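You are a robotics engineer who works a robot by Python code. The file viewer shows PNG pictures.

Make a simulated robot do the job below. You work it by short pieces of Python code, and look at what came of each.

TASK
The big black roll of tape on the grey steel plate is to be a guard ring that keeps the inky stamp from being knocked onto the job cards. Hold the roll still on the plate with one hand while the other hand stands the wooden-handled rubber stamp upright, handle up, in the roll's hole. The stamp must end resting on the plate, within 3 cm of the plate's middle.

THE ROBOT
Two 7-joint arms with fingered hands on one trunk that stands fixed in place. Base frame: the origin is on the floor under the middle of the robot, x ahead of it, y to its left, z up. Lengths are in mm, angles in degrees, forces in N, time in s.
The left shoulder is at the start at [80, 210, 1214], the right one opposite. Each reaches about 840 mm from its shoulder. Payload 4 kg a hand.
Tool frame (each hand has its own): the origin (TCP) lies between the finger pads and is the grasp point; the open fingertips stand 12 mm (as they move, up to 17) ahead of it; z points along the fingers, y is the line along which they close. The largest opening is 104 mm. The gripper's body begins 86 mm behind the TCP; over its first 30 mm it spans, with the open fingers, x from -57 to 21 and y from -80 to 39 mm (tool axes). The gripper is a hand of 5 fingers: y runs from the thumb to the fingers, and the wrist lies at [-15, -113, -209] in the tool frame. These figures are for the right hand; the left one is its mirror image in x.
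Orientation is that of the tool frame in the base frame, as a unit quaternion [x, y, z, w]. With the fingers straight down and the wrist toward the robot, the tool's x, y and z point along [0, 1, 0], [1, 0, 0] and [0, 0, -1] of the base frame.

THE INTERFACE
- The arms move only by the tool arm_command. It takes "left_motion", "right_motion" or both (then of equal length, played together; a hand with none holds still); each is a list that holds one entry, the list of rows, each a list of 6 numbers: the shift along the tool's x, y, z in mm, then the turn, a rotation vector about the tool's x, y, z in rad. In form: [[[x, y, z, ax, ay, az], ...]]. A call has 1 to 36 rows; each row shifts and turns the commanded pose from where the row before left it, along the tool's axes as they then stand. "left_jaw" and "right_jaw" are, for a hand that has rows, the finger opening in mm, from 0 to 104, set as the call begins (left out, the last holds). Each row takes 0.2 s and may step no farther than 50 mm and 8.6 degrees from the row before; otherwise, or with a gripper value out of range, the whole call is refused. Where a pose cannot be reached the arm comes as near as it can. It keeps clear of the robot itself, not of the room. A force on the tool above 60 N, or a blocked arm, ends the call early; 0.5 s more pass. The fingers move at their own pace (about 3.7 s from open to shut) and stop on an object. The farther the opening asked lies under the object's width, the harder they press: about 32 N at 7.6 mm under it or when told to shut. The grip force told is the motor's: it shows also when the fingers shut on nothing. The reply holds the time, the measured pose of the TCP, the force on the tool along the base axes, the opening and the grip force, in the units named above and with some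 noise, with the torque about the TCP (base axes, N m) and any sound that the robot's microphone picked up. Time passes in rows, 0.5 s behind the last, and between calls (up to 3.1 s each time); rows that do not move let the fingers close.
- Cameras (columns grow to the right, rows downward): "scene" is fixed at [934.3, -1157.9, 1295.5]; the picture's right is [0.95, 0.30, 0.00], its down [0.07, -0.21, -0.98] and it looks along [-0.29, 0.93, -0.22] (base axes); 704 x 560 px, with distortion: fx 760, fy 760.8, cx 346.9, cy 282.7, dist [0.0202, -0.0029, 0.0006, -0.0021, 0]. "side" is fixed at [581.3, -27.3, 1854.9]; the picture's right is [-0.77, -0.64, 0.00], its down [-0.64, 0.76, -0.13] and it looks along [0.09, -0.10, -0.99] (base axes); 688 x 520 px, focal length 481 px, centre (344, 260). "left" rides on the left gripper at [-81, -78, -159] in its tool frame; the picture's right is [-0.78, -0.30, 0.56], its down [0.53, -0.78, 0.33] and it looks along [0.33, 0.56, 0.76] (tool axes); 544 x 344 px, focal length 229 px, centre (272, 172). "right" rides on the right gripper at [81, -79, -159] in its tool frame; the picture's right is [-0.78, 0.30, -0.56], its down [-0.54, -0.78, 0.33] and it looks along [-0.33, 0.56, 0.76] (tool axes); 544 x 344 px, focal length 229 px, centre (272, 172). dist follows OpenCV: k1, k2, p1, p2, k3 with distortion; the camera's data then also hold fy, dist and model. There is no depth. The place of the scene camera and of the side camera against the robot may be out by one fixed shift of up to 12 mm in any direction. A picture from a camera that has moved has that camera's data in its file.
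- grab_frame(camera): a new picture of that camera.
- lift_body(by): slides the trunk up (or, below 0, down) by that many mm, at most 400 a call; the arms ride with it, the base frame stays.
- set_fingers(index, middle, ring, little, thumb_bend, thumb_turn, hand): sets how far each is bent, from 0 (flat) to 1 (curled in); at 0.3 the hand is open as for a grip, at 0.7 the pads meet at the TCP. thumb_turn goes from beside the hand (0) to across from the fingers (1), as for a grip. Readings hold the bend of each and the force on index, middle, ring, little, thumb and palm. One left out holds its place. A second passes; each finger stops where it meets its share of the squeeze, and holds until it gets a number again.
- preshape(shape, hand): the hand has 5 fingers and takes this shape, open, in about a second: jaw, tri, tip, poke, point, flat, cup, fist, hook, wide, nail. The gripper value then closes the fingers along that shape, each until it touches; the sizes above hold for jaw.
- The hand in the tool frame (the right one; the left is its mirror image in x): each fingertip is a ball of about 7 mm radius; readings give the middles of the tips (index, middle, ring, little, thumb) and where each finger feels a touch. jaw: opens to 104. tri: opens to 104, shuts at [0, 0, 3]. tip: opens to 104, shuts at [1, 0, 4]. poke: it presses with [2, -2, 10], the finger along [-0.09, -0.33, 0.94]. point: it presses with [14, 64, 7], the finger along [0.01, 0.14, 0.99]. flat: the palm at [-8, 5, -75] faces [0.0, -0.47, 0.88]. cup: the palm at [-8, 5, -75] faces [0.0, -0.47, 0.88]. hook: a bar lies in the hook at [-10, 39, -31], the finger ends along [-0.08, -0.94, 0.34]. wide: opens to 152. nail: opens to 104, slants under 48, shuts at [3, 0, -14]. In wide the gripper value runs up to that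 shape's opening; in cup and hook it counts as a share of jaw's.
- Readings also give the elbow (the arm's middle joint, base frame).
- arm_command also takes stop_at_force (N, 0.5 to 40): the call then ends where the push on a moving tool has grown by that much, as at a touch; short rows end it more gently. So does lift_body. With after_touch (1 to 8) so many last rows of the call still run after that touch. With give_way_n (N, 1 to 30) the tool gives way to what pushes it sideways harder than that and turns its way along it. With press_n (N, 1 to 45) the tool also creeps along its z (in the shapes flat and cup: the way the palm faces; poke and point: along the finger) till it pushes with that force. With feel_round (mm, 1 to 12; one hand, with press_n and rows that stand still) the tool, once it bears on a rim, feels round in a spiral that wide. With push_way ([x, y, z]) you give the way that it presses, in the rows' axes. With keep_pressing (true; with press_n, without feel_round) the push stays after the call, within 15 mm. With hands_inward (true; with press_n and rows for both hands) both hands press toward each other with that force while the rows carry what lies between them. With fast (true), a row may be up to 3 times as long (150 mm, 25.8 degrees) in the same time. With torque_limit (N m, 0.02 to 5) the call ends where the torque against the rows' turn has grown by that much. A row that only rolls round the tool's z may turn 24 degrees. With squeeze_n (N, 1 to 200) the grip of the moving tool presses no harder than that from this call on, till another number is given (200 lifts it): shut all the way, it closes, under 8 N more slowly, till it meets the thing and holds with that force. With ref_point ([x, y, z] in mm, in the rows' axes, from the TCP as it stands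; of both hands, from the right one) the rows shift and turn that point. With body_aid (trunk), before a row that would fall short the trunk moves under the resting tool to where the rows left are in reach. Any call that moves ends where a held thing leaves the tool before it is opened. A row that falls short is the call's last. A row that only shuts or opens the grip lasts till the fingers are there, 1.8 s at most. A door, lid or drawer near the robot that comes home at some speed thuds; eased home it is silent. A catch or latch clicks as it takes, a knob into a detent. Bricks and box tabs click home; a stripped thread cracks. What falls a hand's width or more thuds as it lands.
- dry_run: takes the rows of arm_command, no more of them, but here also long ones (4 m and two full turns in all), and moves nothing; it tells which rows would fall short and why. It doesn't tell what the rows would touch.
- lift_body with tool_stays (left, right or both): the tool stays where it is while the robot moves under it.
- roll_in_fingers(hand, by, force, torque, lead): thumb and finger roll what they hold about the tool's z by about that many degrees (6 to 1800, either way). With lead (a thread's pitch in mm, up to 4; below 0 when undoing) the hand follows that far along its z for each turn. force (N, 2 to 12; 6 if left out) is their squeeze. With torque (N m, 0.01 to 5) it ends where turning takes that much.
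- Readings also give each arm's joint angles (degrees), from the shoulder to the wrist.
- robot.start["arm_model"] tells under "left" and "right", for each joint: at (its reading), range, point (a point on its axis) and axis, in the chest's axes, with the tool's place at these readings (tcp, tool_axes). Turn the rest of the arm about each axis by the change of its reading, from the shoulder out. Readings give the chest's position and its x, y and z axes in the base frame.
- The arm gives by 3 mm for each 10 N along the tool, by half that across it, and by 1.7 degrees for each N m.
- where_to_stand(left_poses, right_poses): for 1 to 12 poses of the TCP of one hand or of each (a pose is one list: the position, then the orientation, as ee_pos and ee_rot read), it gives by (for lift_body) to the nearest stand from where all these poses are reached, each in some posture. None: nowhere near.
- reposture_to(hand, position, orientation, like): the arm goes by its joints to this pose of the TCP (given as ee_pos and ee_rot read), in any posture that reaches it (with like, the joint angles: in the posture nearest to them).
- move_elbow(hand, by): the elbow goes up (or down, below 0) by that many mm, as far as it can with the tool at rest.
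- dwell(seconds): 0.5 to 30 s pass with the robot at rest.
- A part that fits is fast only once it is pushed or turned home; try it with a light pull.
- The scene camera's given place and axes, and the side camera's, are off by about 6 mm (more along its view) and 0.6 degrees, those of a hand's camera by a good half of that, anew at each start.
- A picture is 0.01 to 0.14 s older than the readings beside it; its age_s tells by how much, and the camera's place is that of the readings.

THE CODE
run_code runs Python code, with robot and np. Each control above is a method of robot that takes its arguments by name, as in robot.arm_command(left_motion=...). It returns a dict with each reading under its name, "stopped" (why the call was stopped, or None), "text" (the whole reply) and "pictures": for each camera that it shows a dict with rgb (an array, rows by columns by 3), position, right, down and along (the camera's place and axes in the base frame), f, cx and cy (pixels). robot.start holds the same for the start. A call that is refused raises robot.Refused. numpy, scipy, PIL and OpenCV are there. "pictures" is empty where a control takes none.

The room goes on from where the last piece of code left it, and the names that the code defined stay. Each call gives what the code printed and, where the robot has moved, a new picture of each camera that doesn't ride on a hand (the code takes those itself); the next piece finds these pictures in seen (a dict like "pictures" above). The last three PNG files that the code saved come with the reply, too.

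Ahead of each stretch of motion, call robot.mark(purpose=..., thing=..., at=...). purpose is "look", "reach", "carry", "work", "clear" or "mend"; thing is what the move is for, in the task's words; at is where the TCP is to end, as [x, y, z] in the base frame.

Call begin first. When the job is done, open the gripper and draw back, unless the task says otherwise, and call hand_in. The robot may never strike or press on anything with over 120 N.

Request:
begin()

```text
The code runs in /workdir/runs/start0.
time_s: 0.0
left_ee_pos: [566.7, 171.1, 1151.3]
left_ee_rot: [0.708, 0.707, -0.001, -0.001]
left_force: [-0.4, -0.5, -0.9]
left_moment: [-0.04, 0.0, 0.0]
left_finger_gap: 103.6
left_finger_force: 0.1
left_shape: jaw
left_bend: [0.3, 0.3, 0.3, 0.3, 0.3, 0.97]
left_finger forces: [0.0, 0.0, 0.0, 0.0, 0.1, 0.1]
left_fingertips: [[-6.2, 58.3, 3.3], [10.7, 59.3, 4.2], [27.4, 60.6, -0.3], [43.0, 56.3, -18.8], [1.1, -58.8, 1.4]]
left_joint angles: [-20.1, 70.1, 21.9, 89.2, -26.3, -115.4, -15.2]
left_elbow: [339.1, 108.4, 1097.6]
right_ee_pos: [403.5, -247.7, 1147.2]
right_ee_rot: [0.707, 0.707, -0.001, 0.0]
right_force: [-0.1, 0.9, 0.0]
right_moment: [0.02, 0.02, 0.0]
right_finger_gap: 103.8
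right_finger_force: 0.1
right_shape: jaw
right_bend: [0.3, 0.3, 0.3, 0.3, 0.3, 0.97]
right_finger forces: [0.1, 0.0, 0.0, 0.1, 0.0, 0.0]
right_fingertips: [[5.6, 57.4, 2.8], [-10.9, 58.7, 4.1], [-28.2, 59.2, 0.2], [-42.7, 56.8, -18.9], [-0.5, -58.8, 1.8]]
right_joint angles: [-39.5, 90.1, 50.0, 121.7, -72.0, -115.4, -68.1]
right_elbow: [302.4, -5.4, 1201.0]
trunk travel left (down, up): [-589.0, 251.0]
chest position: [3.5, -0.3, 1213.1]
chest axes: [[1.0, -0.0004, -0.0029], [0.0004, 1.0, -0.0001], [0.0029, 0.0001, 1.0]]
at 0 s; pictures: scene, side
```

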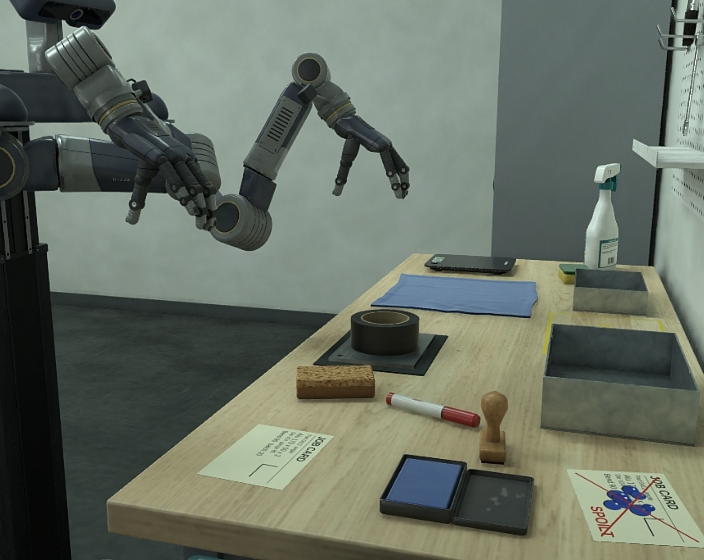

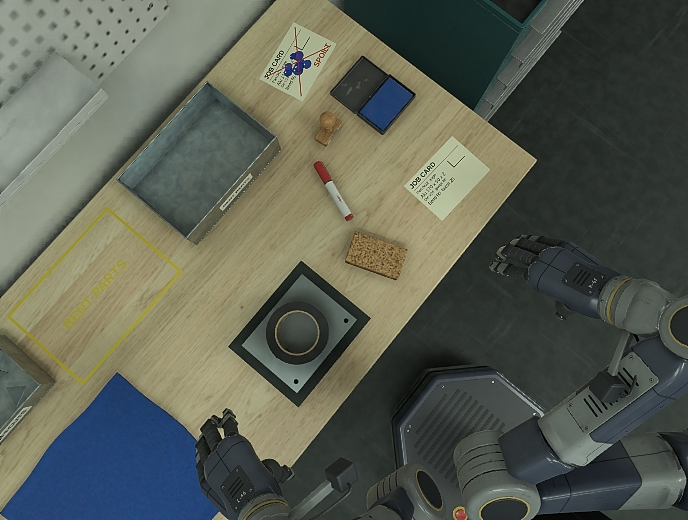

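```python
from PIL import Image
import cv2, json
print(robot.start.keys())
print(robot.start['arm_model'])
P=robot.start['pictures']
for k,v in P.items():
    print(k,{a:(b if a!='rgb' else b.shape) for a,b in v.items()})
def crop(p,box,name,s=5):
    im=Image.fromarray(p['rgb'] if isinstance(p,dict) else p).crop(box)
    im=im.resize((im.width*s,im.height*s),Image.BICUBIC); im.save(name)
crop(P['scene'],(290,290,550,480),'a.png',5)
crop(P['side'],(220,240,390,420),'b.png',6)
crop(P['side'],(280,60,420,230),'c.png',6)
```

```text
dict_keys(['stopped', 'text', 'time_s', 'left_ee_pos', 'left_ee_rot', 'left_force', 'left_moment', 'left_finger_gap', 'left_finger_force', 'left_shape', 'left_bend', 'left_finger forces', 'left_fingertips', 'left_joint angles', 'left_elbow', 'right_ee_pos', 'right_ee_rot', 'right_force', 'right_moment', 'right_finger_gap', 'right_finger_force', 'right_shape', 'right_bend', 'right_finger forces', 'right_fingertips', 'right_joint angles', 'right_elbow', 'trunk travel left (down, up)', 'chest position', 'chest axes', 'pictures', 'arm_model'])
{'left': {'at': [-20.08, 70.13, 21.9, 89.19, -26.26, -115.39, -15.25], 'range': [[-107.0, 107.0], [-66.0, 124.0], [-147.0, 147.0], [2.0, 147.0], [-164.0, 164.0], [-115.0, 115.0], [-172.0, 172.0]], 'point': [[76.3, 209.9, 70.3], [76.5, 209.9, 0.3], [156.1, 180.8, -30.0], [333.4, 108.2, -118.3], [357.5, 137.5, -27.9], [446.0, 185.9, 149.3], [488.4, 185.9, 93.6]], 'axis': [[-0.0029, -0.0001, 1.0], [-0.3433, -0.9392, -0.0011], [-0.8843, 0.3229, 0.3373], [-0.2005, -0.915, 0.3501], [-0.4342, -0.2374, -0.869], [0.2088, -0.9649, 0.1592], [-0.6055, 0.0003, 0.7958]], 'slides': [False, False, False, False, False, False, False], 'tcp': [560.5, 170.9, -59.3], 'tool_axes': [[0.0005, 1.0, 0.0], [1.0, -0.0005, 0.0047], [0.0047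, 0.0, -1.0]]}, 'right': {'at': [-39.51, 90.13, 50.01, 121.67, -71.98, -115.45, -68.09], 'range': [[-107.0, 107.0], [-66.0, 124.0], [-147.0, 147.0], [2.0, 147.0], [-164.0, 164.0], [-115.0, 115.0], [-172.0, 172.0]], 'point': [[76.3, -210.1, 70.3], [76.5, -210.1, 0.3], [145.9, -152.8, 0.7], [298.2, -7.4, -11.2], [280.7, -92.4, 34.4], [282.2, -263.4, 145.7], [324.6, -263.4, 90.0]], 'axis': [[0.0029, 0.0001, -1.0], [0.6363, -0.7715, 0.0018], [0.7714, 0.6363, 0.0046], [0.4125, -0.4946, -0.765], [0.0073, -0.8379, 0.5458], [-0.7386, -0.3725, -0.5619], [0.6056, -0.0003, -0.7958]], 'slides': [False, False, False, False, False, False, False], 'tcp': [396.7, -248.4, -63.0], 'tool_axes': [[0.0008, 1.0, 0.0003], [1.0, -0.0008, 0.0047], [0.0047, 0.0003, -1.0]]}}
scene {'position': array([  934.3, -1157.9,  1295.5]), 'right': array([0.9541, 0.2995, 0.    ]), 'down': array([ 0.0651, -0.2072, -0.9761]), 'along': array([-0.2924,  0.9313, -0.2172]), 'f': 760.0, 'cx': 346.9, 'cy': 282.7, 'fy': 760.8, 'dist': array([ 0.0202, -0.0029,  0.0006, -0.0021,  0.    ]), 'model': 'radial', 'age_s': 0.032, 'rgb': (560, 704, 3)}
right {'position': array([ 325. , -167.1, 1307.3]), 'right': array([ 0.2962, -0.7776,  0.5546]), 'down': array([-0.7764, -0.5342, -0.3343]), 'along': array([ 0.5562, -0.3316, -0.7621]), 'f': 229.4, 'cx': 272.0, 'cy': 172.0, 'age_s': 0.027, 'rgb': (344, 544, 3)}
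left {'position': array([ 489.5,   90.3, 1309.3]), 'right': array([-0.2978, -0.7761, -0.5558]), 'down': array([-0.7767,  0.5356, -0.3317]), 'along': array([ 0.5551,  0.333 , -0.7623]), 'f': 229.4, 'cx': 272.0, 'cy': 172.0, 'age_s': 0.026, 'rgb': (344, 544, 3)}
side {'position': array([ 581.3,  -27.3, 1854.9]), 'right': array([-0.767 , -0.6416,  0.    ]), 'down': array([-0.6359,  0.7602, -0.1333]), 'along': array([ 0.0855, -0.1022, -0.9911]), 'f': 480.6, 'cx': 344.0, 'cy': 260.0, 'age_s': 0.043, 'rgb': (520, 688, 3)}
at 0 s; pictures: a.png, b.png, c.png
```

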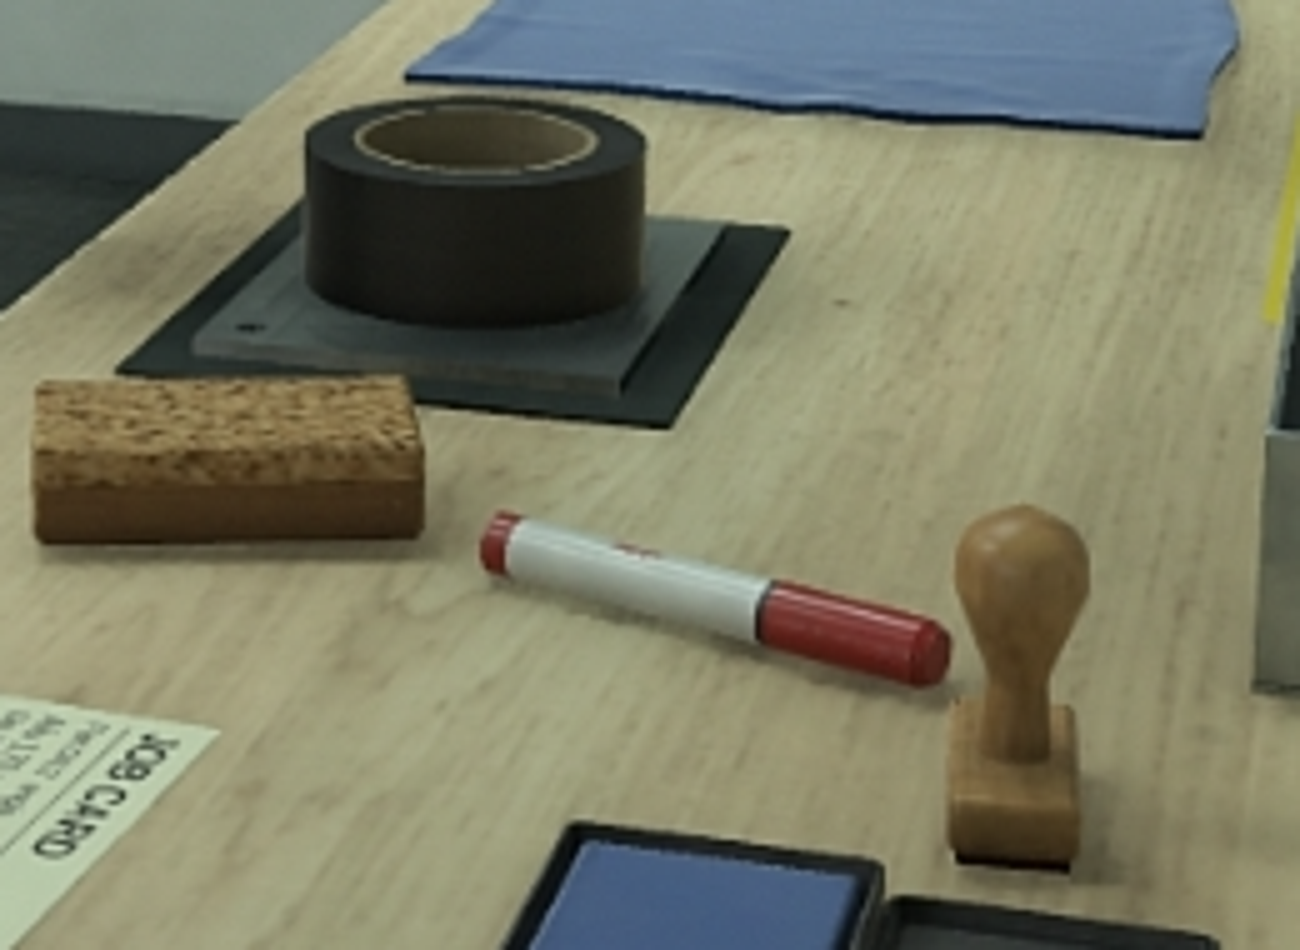

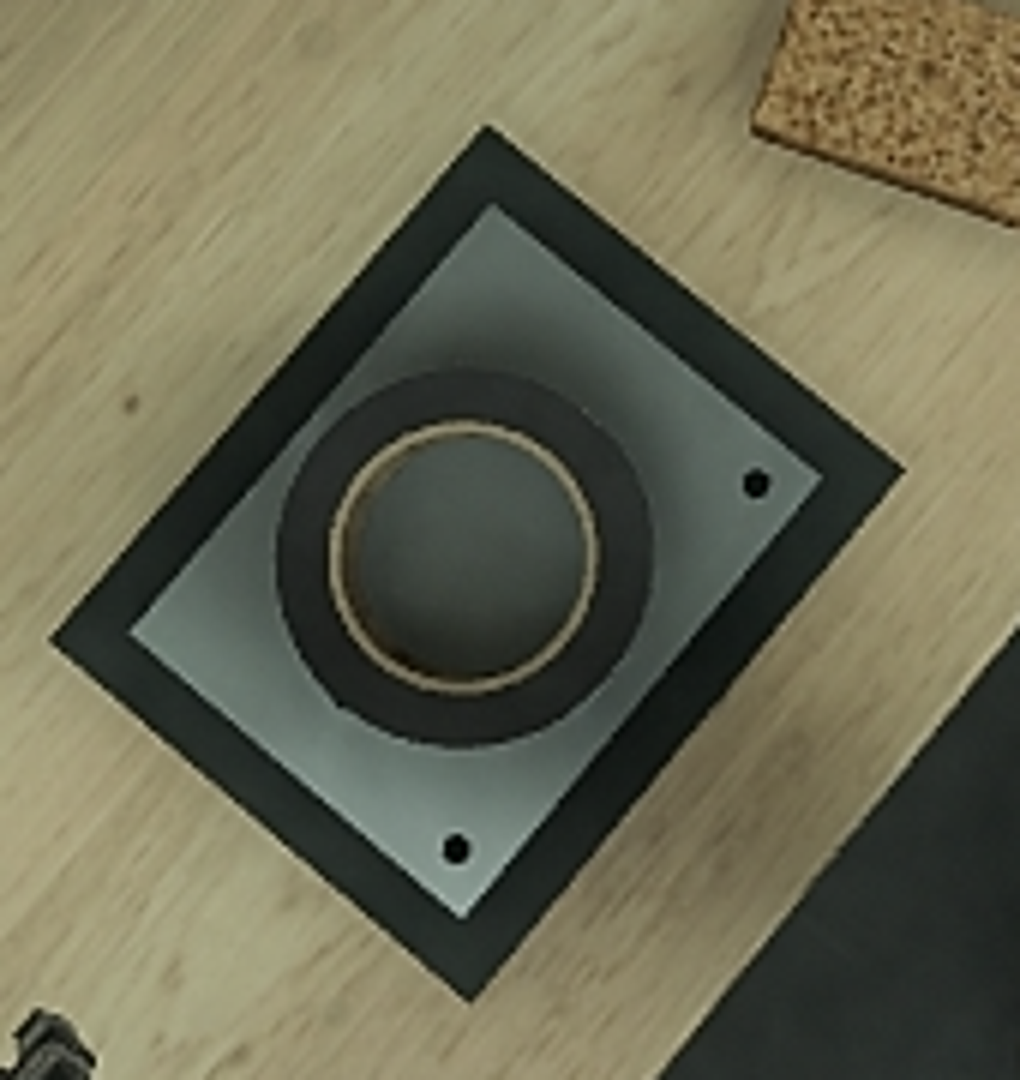

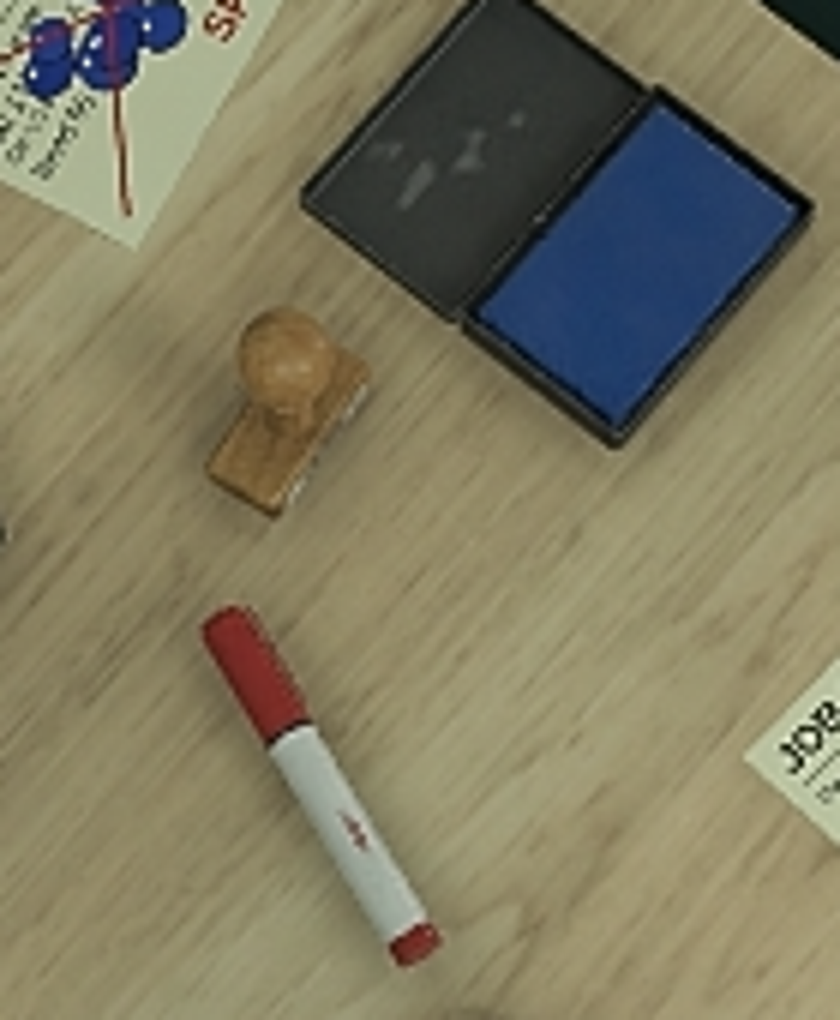

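```python
def ray(p,u,v):
    if 'dist' in p:
        K=np.array([[p['f'],0,p['cx']],[0,p['fy'],p['cy']],[0,0,1.]])
        x,y=cv2.undistortPoints(np.array([[[u,v]]],float),K,np.array(p['dist']))[0,0]
    else:
        x,y=(u-p['cx'])/p['f'],(v-p['cy'])/p['f']
    d=np.array(p['along'])+x*np.array(p['right'])+y*np.array(p['down'])
    return np.array(p['position'],float),d/np.linalg.norm(d)
def proj(p,X):
    X=np.atleast_2d(np.array(X,float))-p['position']
    z=X@p['along'];x=X@p['right']/z;y=X@p['down']/z
    if 'dist' in p:
        k1,k2,p1,p2,k3=p['dist'];r2=x*x+y*y;k=1+k1*r2+k2*r2*r2
        x,y=x*k+2*p1*x*y+p2*(r2+2*x*x),y*k+p1*(r2+2*y*y)+2*p2*x*y
    return np.c_[p['cx']+p['f']*x,p['cy']+p.get('fy',p['f'])*y]
def tri(*obs):
    A=np.zeros((3,3));b=np.zeros(3);R=[]
    for p,u,v in obs:
        o,d=ray(p,u,v);M=np.eye(3)-np.outer(d,d);A+=M;b+=M@o;R.append((o,M))
    X=np.linalg.solve(A,b)
    return X.round(1),[round(float(np.linalg.norm(M@(X-o))),1) for o,M in R]
def onz(p,u,v,z):
    o,d=ray(p,u,v);return o+d*(z-o[2])/d[2]
S=P['scene'];T=P['side']
a=lambda x,y:(S,290+x/5,290+y/5)
b=lambda x,y:(T,220+x/6,240+y/6)
c=lambda x,y:(T,280+x/6,60+y/6)
pts={'mat_near_robot_right':(a(116,373),b(906,470)),'mat_far_right':(a(670,428),b(487,123)),'mat_far_left':(a(792,229),b(48,638)),
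'pl_nr':(a(193,338),b(822,477)),'pl_fr':(a(620,378),b(493,203)),'pl_fl':(a(726,224),b(130,632)),'hole':(a(251,327),b(756,484)),
'rolltop':(a(476,139),b(464,556)),'knob':(a(1022,570),c(286,355)),'pen_cap':(a(932,654),c(224,620)),'pen_end':(a(492,542),c(417,950)),
'card':(a(220,731),c(745,757)),'tablecorner':((S,107,502),(T,537,160)),'pad':(a(572,823),c(618,440))}
for k,v in pts.items(): print(k,tri(*v))
crop(P['left'],(0,0,544,344),'a.png',2);crop(P['right'],(0,0,544,344),'b.png',2)
```

```text
mat_near_robot_right (array([543.2, -72.5, 905.5]), [5.6, 5.6])
mat_far_right (array([722.3, -71. , 906.4]), [5.7, 5.7])
mat_far_left (array([721.4, 147.8, 907.7]), [6.0, 6.0])
pl_nr (array([562.7, -52.9, 913. ]), [5.8, 5.8])
pl_fr (array([702.4, -51.9, 914.1]), [5.8, 5.8])
pl_fl (array([701.3, 128.3, 913.2]), [6.2, 6.2])
hole (array([577.5, -37.5, 913.4]), [6.0, 6.0])
rolltop (array([632.2,  37.4, 961.8]), [5.6, 5.6])
knob (array([ 853.7, -310.6,  967. ]), [5.3, 5.3])
pen_cap (array([ 825.3, -242.1,  915. ]), [5.5, 5.5])
pen_end (array([ 700.6, -197.8,  913.8]), [7.6, 7.6])
card (array([ 661.2, -322. ,  905.1]), [5.7, 5.7])
tablecorner (array([ 487.4, -542.7,  902.3]), [5.3, 5.3])
pad (array([ 762.7, -375.6,  919.5]), [5.5, 5.5])
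at 0 s; pictures: a.png, b.png
```

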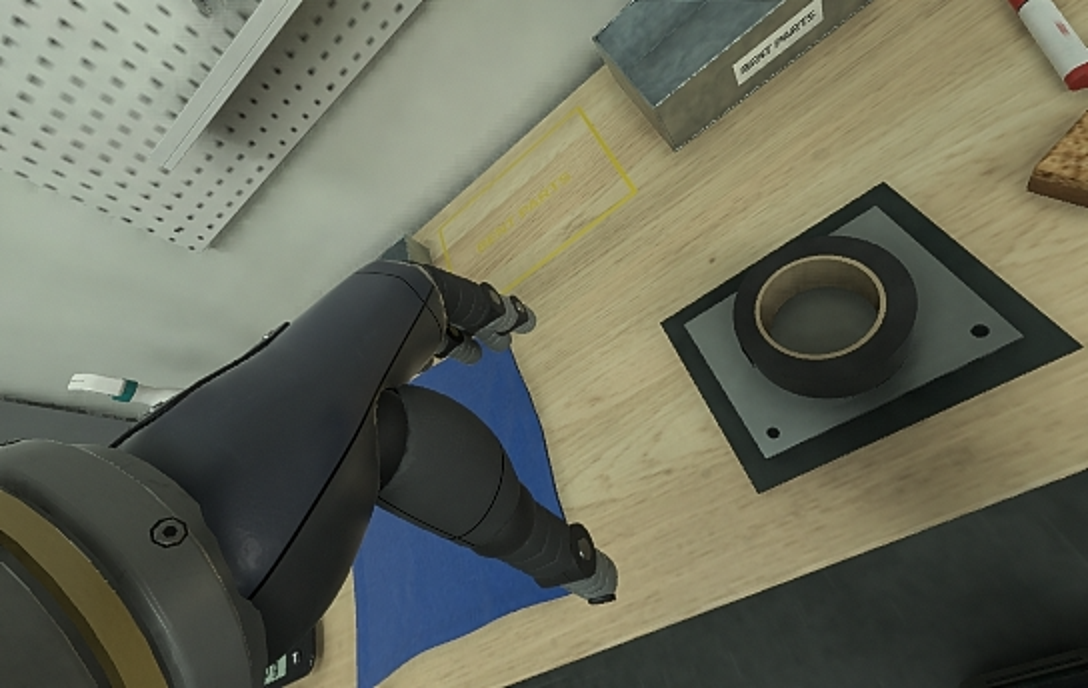

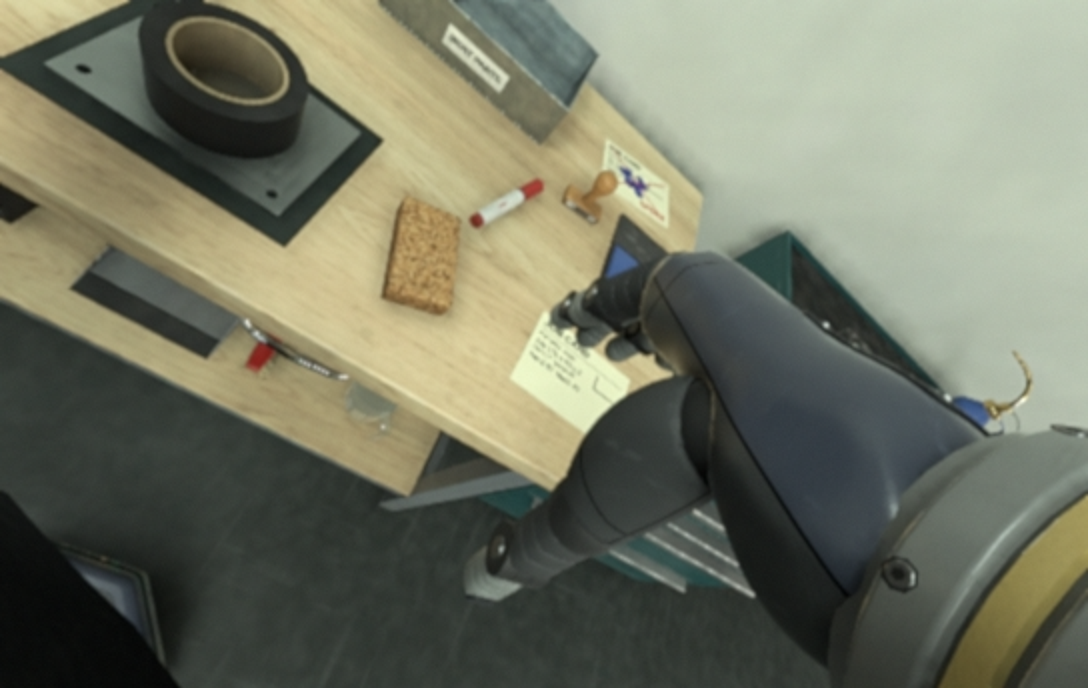

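```python
L=P['left'];Rr=P['right']
crop(L,(320,80,544,260),'a.png',6)
crop(Rr,(0,0,200,130),'b.png',6)
crop(Rr,(220,50,360,200),'c.png',7)
```

```text
at 0 s; pictures: a.png, b.png, c.png
```

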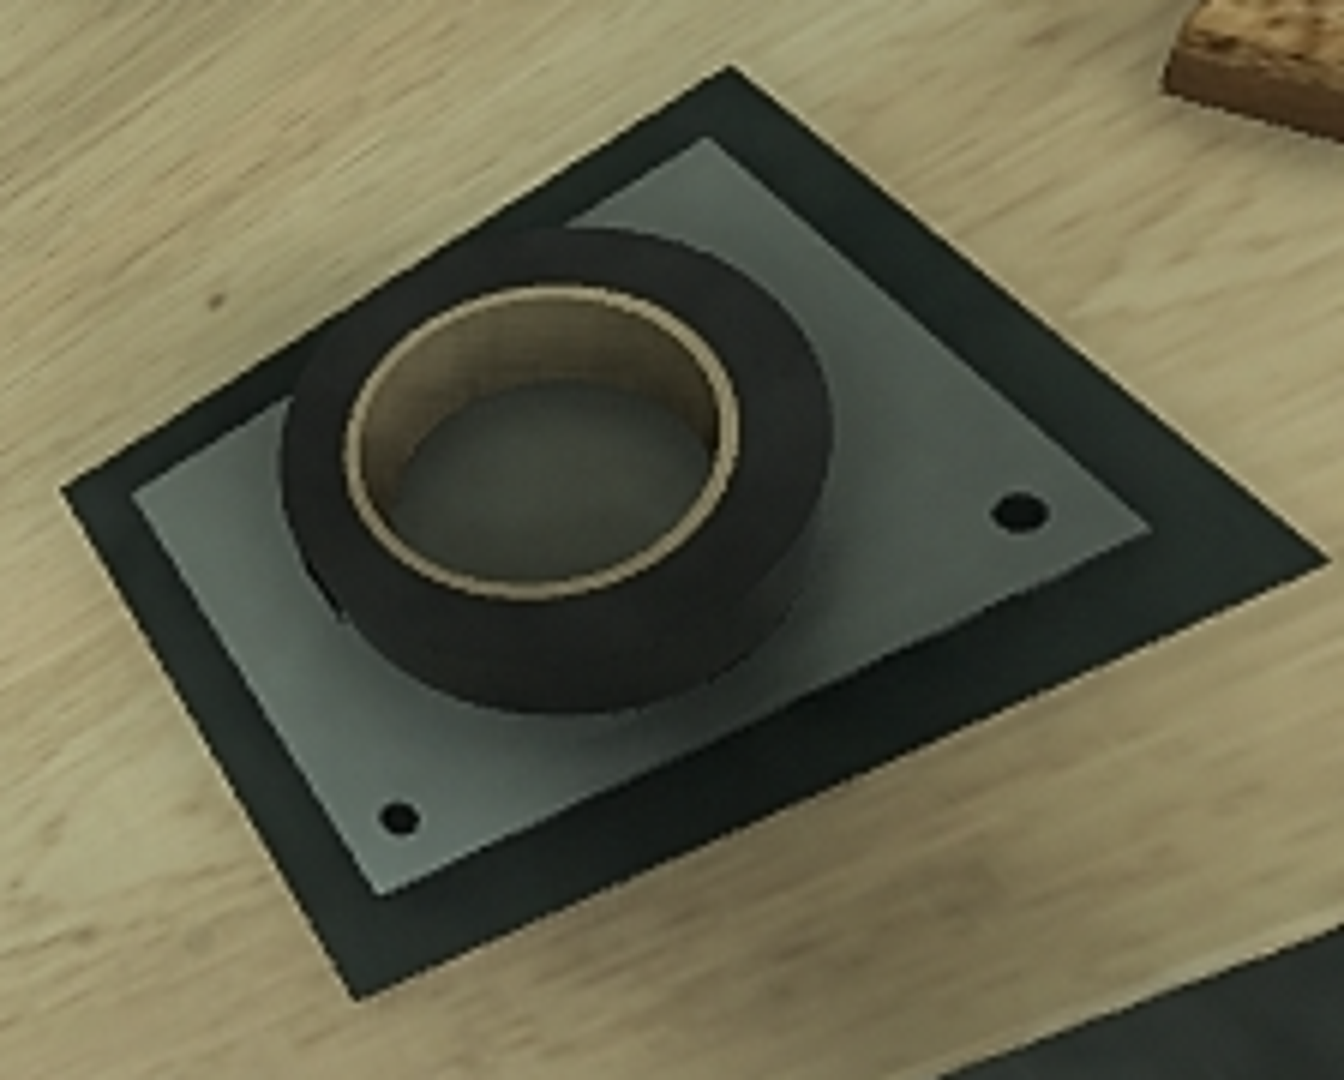

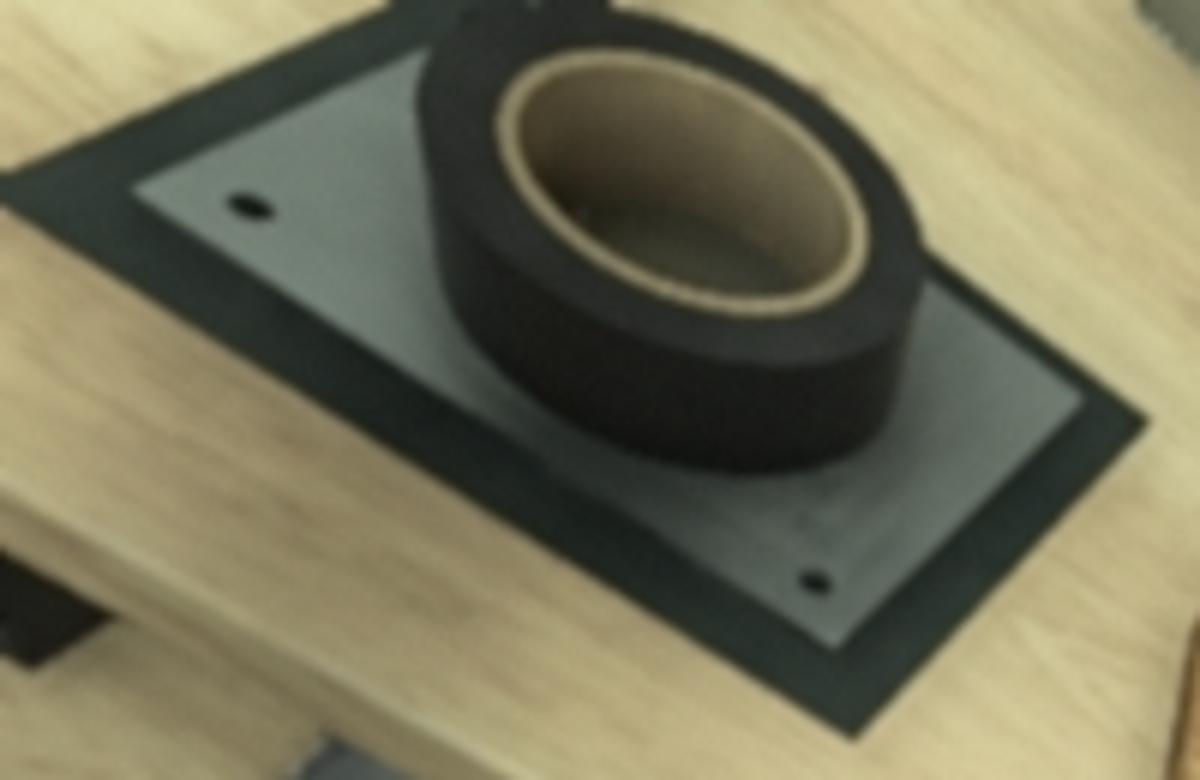

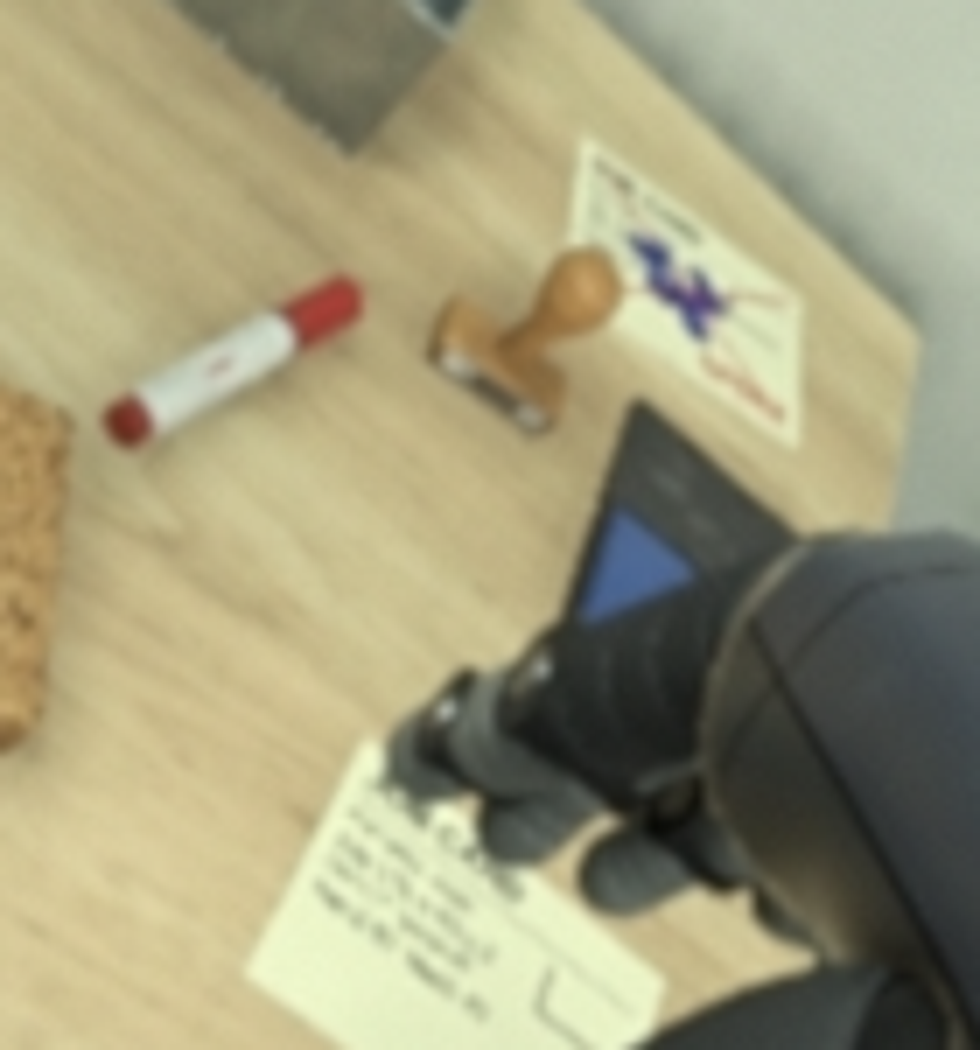

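```python
from scipy.spatial.transform import Rotation as Rot, Slerp
from scipy.optimize import least_squares
A_=lambda x,y:('scene',290+x/5,290+y/5)
B_=lambda x,y:('side',220+x/6,240+y/6)
C_=lambda x,y:('side',280+x/6,60+y/6)
L_=lambda x,y:('left',320+x/6,80+y/6)
R_=lambda x,y:('right',x/6,y/6)
R2=lambda x,y:('right',220+x/7,50+y/7)
obs={'mat_nr':[A_(116,373),B_(906,470),L_(1331,561),R_(853,742)],
'mat_fr':[A_(670,428),B_(487,123),L_(730,64),R_(1151,421)],
'mat_fl':[A_(792,229),B_(48,638),L_(59,488)],
'mat_nl':[B_(470,1003),L_(356,1002)],
'pl_nr':[A_(193,338),B_(822,477),L_(1152,528),R_(836,649)],
'pl_fr':[A_(620,378),B_(493,203),L_(707,136),R_(1084,400)],
'pl_fl':[A_(726,224),B_(130,632),L_(131,494)],
'pl_nl':[B_(462,919),L_(381,897),R_(131,189)],
'h1':[A_(251,327),B_(756,484),L_(1020,512),R_(815,582)],
'h2':[B_(456,849),L_(399,818),R_(251,207)],
'knot':[A_(842,301),B_(131,404),L_(216,300)],
'knob':[A_(1022,570),C_(286,355),R2(581,288)],
'pen_end':[A_(494,542),C_(417,948),R2(127,424)],
'card1':[('scene',197.5,474),('side',441.5,220.5),R2(245,973)],
'card2':[('scene',567,469),('side',261,78)],
}
del obs['card2']
cams=['scene','side','left','right']
def adj(p,d):
    q=dict(p);r=Rot.from_rotvec(np.radians(d[3:6]))
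    q['position']=np.array(p['position'])+d[:3]
    for k in('right','down','along'):q[k]=r.apply(p[k])
    return q
names=list(obs)
X0=np.array([tri(*[(P[c],u,v) for c,u,v in obs[n]])[0] for n in names])
def res(x):
    r=[];cs={}
    for i,cn in enumerate(cams):
        d=x[6*i:6*i+6].copy()
        sp,sa=(4,0.4) if i<2 else (2.2,0.22)
        r+=list(d[:3]/sp)+list(d[3:]/sa)
        if i<2:d[:3]+=x[24:27]
        cs[cn]=adj(P[cn],d)
    r+=list(x[24:27]/5)
    X=x[27:].reshape(-1,3)
    for n,Xi in zip(names,X):
        for cn,u,v in obs[n]:
            r+=list((proj(cs[cn],Xi)[0]-[u,v])/(0.3 if n not in('pen_end','card1') else 0.8))
    zi=[X[names.index(n)][2] for n in('pl_nr','pl_fr','pl_fl','pl_nl','h1','h2')]
    r+=list((np.array(zi)-np.mean(zi))/0.2)
    res.cs=cs
    return np.array(r)
sol=least_squares(res,np.r_[np.zeros(27),X0.ravel()]);res(sol.x)
print(sol.cost,sol.x[:24].reshape(4,6).round(2),sol.x[24:27])
cov=np.linalg.inv(sol.jac.T@sol.jac);sd=np.sqrt(np.diag(cov))
for n,X,s in zip(names,sol.x[27:].reshape(-1,3),sd[27:].reshape(-1,3)):print(n,X.round(1),s.round(1))
CS=dict(res.cs)
crop(S,(465,380,525,475),'a.png',11)
crop(T,(305,100,355,155),'b.png',18)
```

```text
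1026.0610160873805 [[  5.29   7.35 -17.13   0.84  -0.11   1.06]
 [  2.76   8.3    7.84  -2.96   1.07  -0.46]
 [  0.78  -4.91  -2.48  -0.86  -0.05  -0.  ]
 [ -3.21   0.18   5.29  -0.79  -0.02  -0.61]] [ 12.58372949  24.44347354 -14.51189371]
mat_nr [548.2 -85.5 903.1] [1.9 1.8 2.6]
mat_fr [724.9 -86.4 905. ] [2.2 1.9 2.6]
mat_fl [721.5 129.2 908.5] [2.3 2.2 2.7]
mat_nl [547.5 130.3 908.8] [1.9 2.2 4.8]
pl_nr [567.5 -66.2 911.4] [1.9 1.8 2.6]
pl_fr [705.5 -67.1 911.9] [2.2 1.9 2.6]
pl_fl [702.6 111.  912. ] [2.2 2.1 2.6]
pl_nl [566.5 112.3 912. ] [1.9 2.1 2.6]
h1 [582.2 -50.9 911.6] [1.9 1.8 2.6]
h2 [581.8  97.4 911.9] [1.9 2.  2.6]
knot [751.2  57.1 906.1] [2.3 2.1 2.7]
knob [ 857.2 -328.3  965.2] [2.5 2.3 2.4]
pen_end [ 706.3 -214.1  912.7] [2.3 2.2 2.7]
card1 [ 535.  -369.   852.3] [2.1 2.4 2.9]
at 0 s; pictures: a.png, b.png
```

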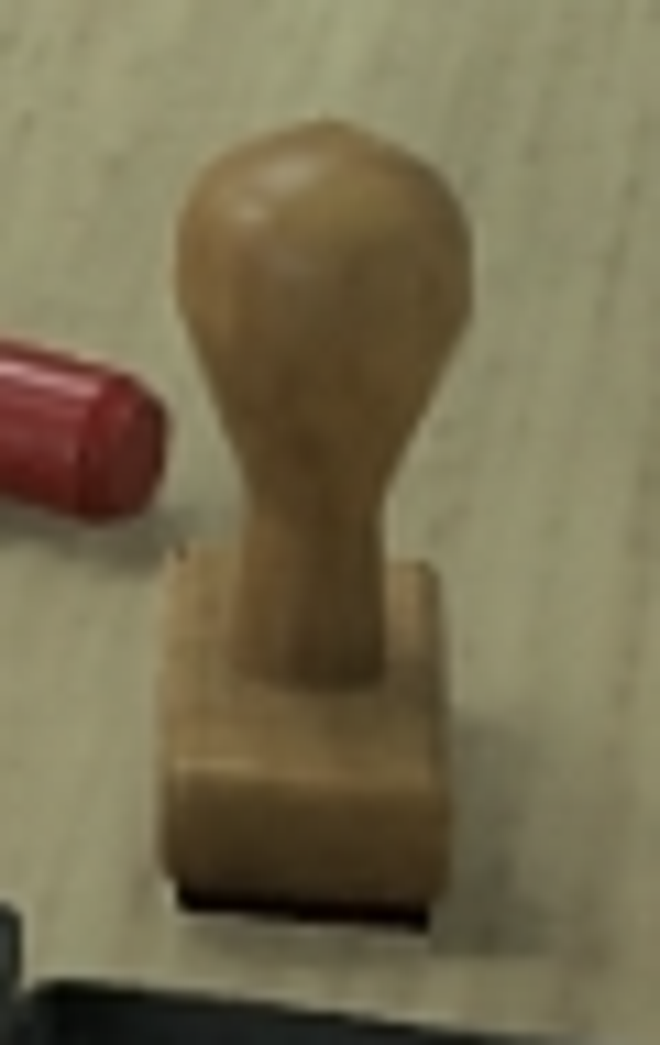

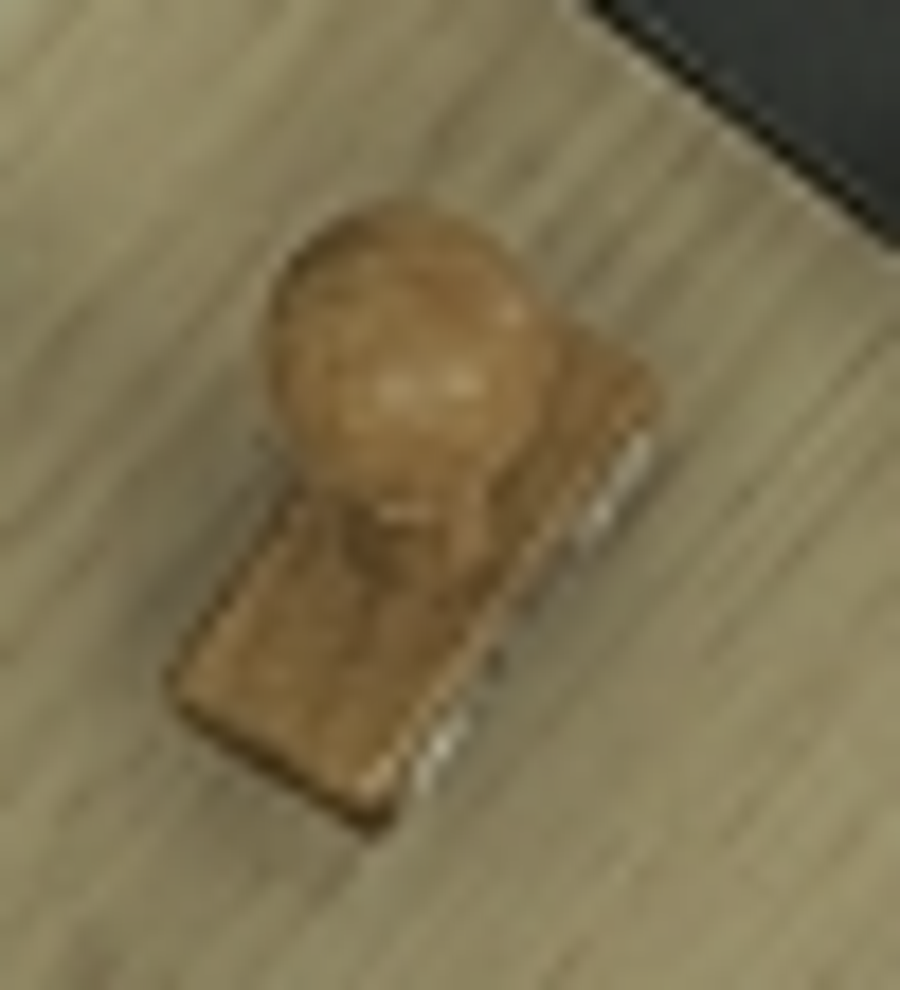

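```python
obs['card1']=[('scene',259,424),('side',441.5,220.5),R2(245,973)]
obs['knob']=[('scene',465+324/11,380+262/11),('side',305+407/18,100+347/18),R2(581,288)]
X0=np.array([tri(*[(P[c],u,v) for c,u,v in obs[n]])[0] for n in names])
sol=least_squares(res,np.r_[np.zeros(27),X0.ravel()]);res(sol.x)
print(sol.cost,sol.x[:24].reshape(4,6).round(2),sol.x[24:27])
cov=np.linalg.inv(sol.jac.T@sol.jac);sd=np.sqrt(np.diag(cov))
for n,X,s in zip(names,sol.x[27:].reshape(-1,3),sd[27:].reshape(-1,3)):print(n,X.round(1),s.round(1))
CS=dict(res.cs)
XP=dict(zip(names,sol.x[27:].reshape(-1,3)))
# roll ring fit
def ringpts(p,c0,z,r0,r1):
    out=[]
    g=p['rgb'].astype(np.float32)[...,0]
    for t in np.radians(np.arange(0,360,6)):
        rs=np.linspace(r0,r1,80)
        uv=proj(p,np.c_[c0[0]+rs*np.cos(t),c0[1]+rs*np.sin(t),np.full(80,z)])
        val=cv2.remap(g,(uv[:,0]-.5).astype(np.float32)[None],(uv[:,1]-.5).astype(np.float32)[None],cv2.INTER_CUBIC)[0]
        out.append(uv[np.argmax(val)])
    return np.array(out)
c0=np.mean([XP[n] for n in('pl_nr','pl_fr','pl_fl','pl_nl')],0);print('plate',c0)
rp={k:ringpts(CS[k],c0,c0[2]+48,32,48) for k in cams}
def rr(x):
    return np.concatenate([[np.linalg.norm(onz(CS[k],u,v,x[2])[:2]-x[:2])-x[3] for u,v in rp[k]] for k in cams])
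s=least_squares(rr,[c0[0],c0[1],c0[2]+48,40],loss='soft_l1');print('ring',s.x,np.std(s.fun))
zt=s.x[2]
for uv in[(276,556),(655,556),(464,367),(464,748),(343,556),(587,556)]:
    _,u,v=B_(*uv);print(np.linalg.norm(onz(CS['side'],u,v,zt)[:2]-s.x[:2]))
ROLL=s.x[:3].copy()
# stamp
k=XP['knob']
def onvert(p,u,v,xy):
    o,d=ray(p,u,v);t=((xy-o[:2])@d[:2])/(d[:2]@d[:2]);return o+t*d
for nm,uv in dict(top=(326,118),l=(176,262),r=(473,270),neckl=(245,510),neckr=(383,515),base=(308,668)).items():
    print(nm,onvert(CS['scene'],465+uv[0]/11,380+uv[1]/11,k[:2]).round(1))
for uv in[(165,690),(375,825),(668,395)]:
    print(onz(CS['side'],305+uv[0]/18,100+uv[1]/18,k[2]-46).round(1))
```

```text
13.261078815873796 [[ 1.11 -1.01 -2.33  0.14  0.04 -0.35]
 [-0.04 -1.1  -1.25 -0.19  0.15 -0.29]
 [ 0.01 -1.12  1.66 -0.1   0.    0.14]
 [-0.34  1.75 -0.58 -0.21 -0.13  0.07]] [ 1.68201747 -3.29509194 -5.59257078]
mat_nr [547.7 -77.8 901.9] [1.9 1.8 2.7]
mat_fr [726.4 -77.8 901.8] [2.2 1.9 2.6]
mat_fl [726.7 140.6 903.2] [2.3 2.3 2.8]
mat_nl [548.  141.  901.2] [2.  2.3 5.1]
pl_nr [567.3 -58.5 909.2] [1.9 1.8 2.6]
pl_fr [706.8 -58.6 909.3] [2.2 1.9 2.6]
pl_fl [706.7 121.2 909.2] [2.3 2.2 2.6]
pl_nl [567.  121.4 909.3] [1.9 2.1 2.6]
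h1 [582.2 -43.1 909.3] [1.9 1.8 2.6]
h2 [582.5 106.5 909.3] [1.9 2.1 2.6]
knot [756.1  66.9 901.2] [2.4 2.1 2.7]
knob [ 856.6 -317.9  961.5] [2.5 2.2 2.4]
pen_end [ 704.4 -205.   909.7] [2.3 2.2 2.7]
card1 [ 560.7 -320.4  900.9] [2.1 2.3 2.7]
plate [636.95958534  31.37904036 909.24141018]
ring [636.98827353  31.5751299  957.19088298  39.28629022] 0.6403234437447227
57.2080123989637
58.48497934241613
57.90940771814554
57.151909347285546
36.76564095345611
37.71905245545367
top [ 856.2 -317.9  977.5]
l [ 841.4 -319.6  960.4]
r [ 872.  -316.7  961.9]
neckl [ 849.6 -318.6  933.1]
neckr [ 863.9 -317.3  933.8]
base [ 856.8 -317.9  915.8]
[ 865.7 -284.4  915.5]
[ 837.3 -287.4  915.5]
[ 844.4 -347.5  915.5]
at 0 s; pictures: none, as the robot has not moved
```

```python
crop(S,(280,40,430,210),'a.png',6)
crop(S,(40,20,240,240),'b.png',5)
crop(T,(180,390,400,520),'c.png',5)
st=robot.start
AM=st['arm_model']
def fk(h,q,chest=np.array([3.5,-0.3,1213.1]),allp=False):
    m=AM[h];R=np.eye(3);t=np.zeros(3);ps=[]
    for i in range(7):
        p=np.array(m['point'][i]);ax=np.array(m['axis'][i]);ax/=np.linalg.norm(ax)
        ps.append(R@p+t)
        Ri=Rot.from_rotvec(ax*np.radians(q[i]-m['at'][i])).as_matrix()
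        t=R@(p-Ri@p)+t;R=R@Ri
    C=np.array(st['chest axes']).T
    pos=C@(R@np.array(m['tcp'])+t)+chest
    Rt=C@R@np.array(m['tool_axes']).T
    if allp:return pos,Rt,np.array(ps)@C.T+chest
    return pos,Rt
print(fk('right',st['right_joint angles'],allp=True))
D=Rot.from_matrix(np.array([[0,1,0],[1,0,0],[0,0,-1.]]).T)
def ori(yaw,roll=0,pitch=0):
    # roll: about base x before yaw (+ leans body to the right), pitch: about base y
    return Rot.from_euler('z',yaw,degrees=True)*Rot.from_euler('y',pitch,degrees=True)*Rot.from_euler('x',roll,degrees=True)*D
print(ori(0,-60).as_matrix().round(2))
pose=lambda p,r:list(map(float,p))+list(map(float,r.as_quat()))
for y in(0,15,30):
    print(y,robot.where_to_stand(left_poses=[pose([637,31,945],ori(0,-55))],right_poses=[pose([857,-318,966],ori(y)),pose([857,-318,1060],ori(y)),pose([637,31,975],ori(40)),pose([637,31,1060],ori(40))])['text'])
```

```text
(array([ 399.82372066, -249.19841291, 1148.86487601]), array([[ 2.31657342e-03,  1.00001135e+00,  1.79787614e-03],
       [ 9.99997439e-01, -2.31342643e-03, -8.11400861e-04],
       [-8.09830383e-04,  1.79994693e-03, -1.00001336e+00]]), array([[  79.91983   , -210.42349   , 1283.19974   ],
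       [  79.91682878, -210.43056948, 1213.19916   ],
       [ 149.35097309, -153.17035188, 1213.34504656],
       [ 301.69640252,   -7.86491067, 1200.87622641],
       [ 284.24724112,  -92.83175808, 1246.55756763],
       [ 285.90687249, -263.7940446 , 1357.91351612],
       [ 328.14515644, -263.91994318, 1302.09055267]]))
[[ 0.    1.    0.  ]
 [ 0.5   0.   -0.87]
 [-0.87  0.   -0.5 ]]
0 by: None
15 by: None
30 by: None
at 0 s; pictures: scene, side, a.png, b.png, c.png
```

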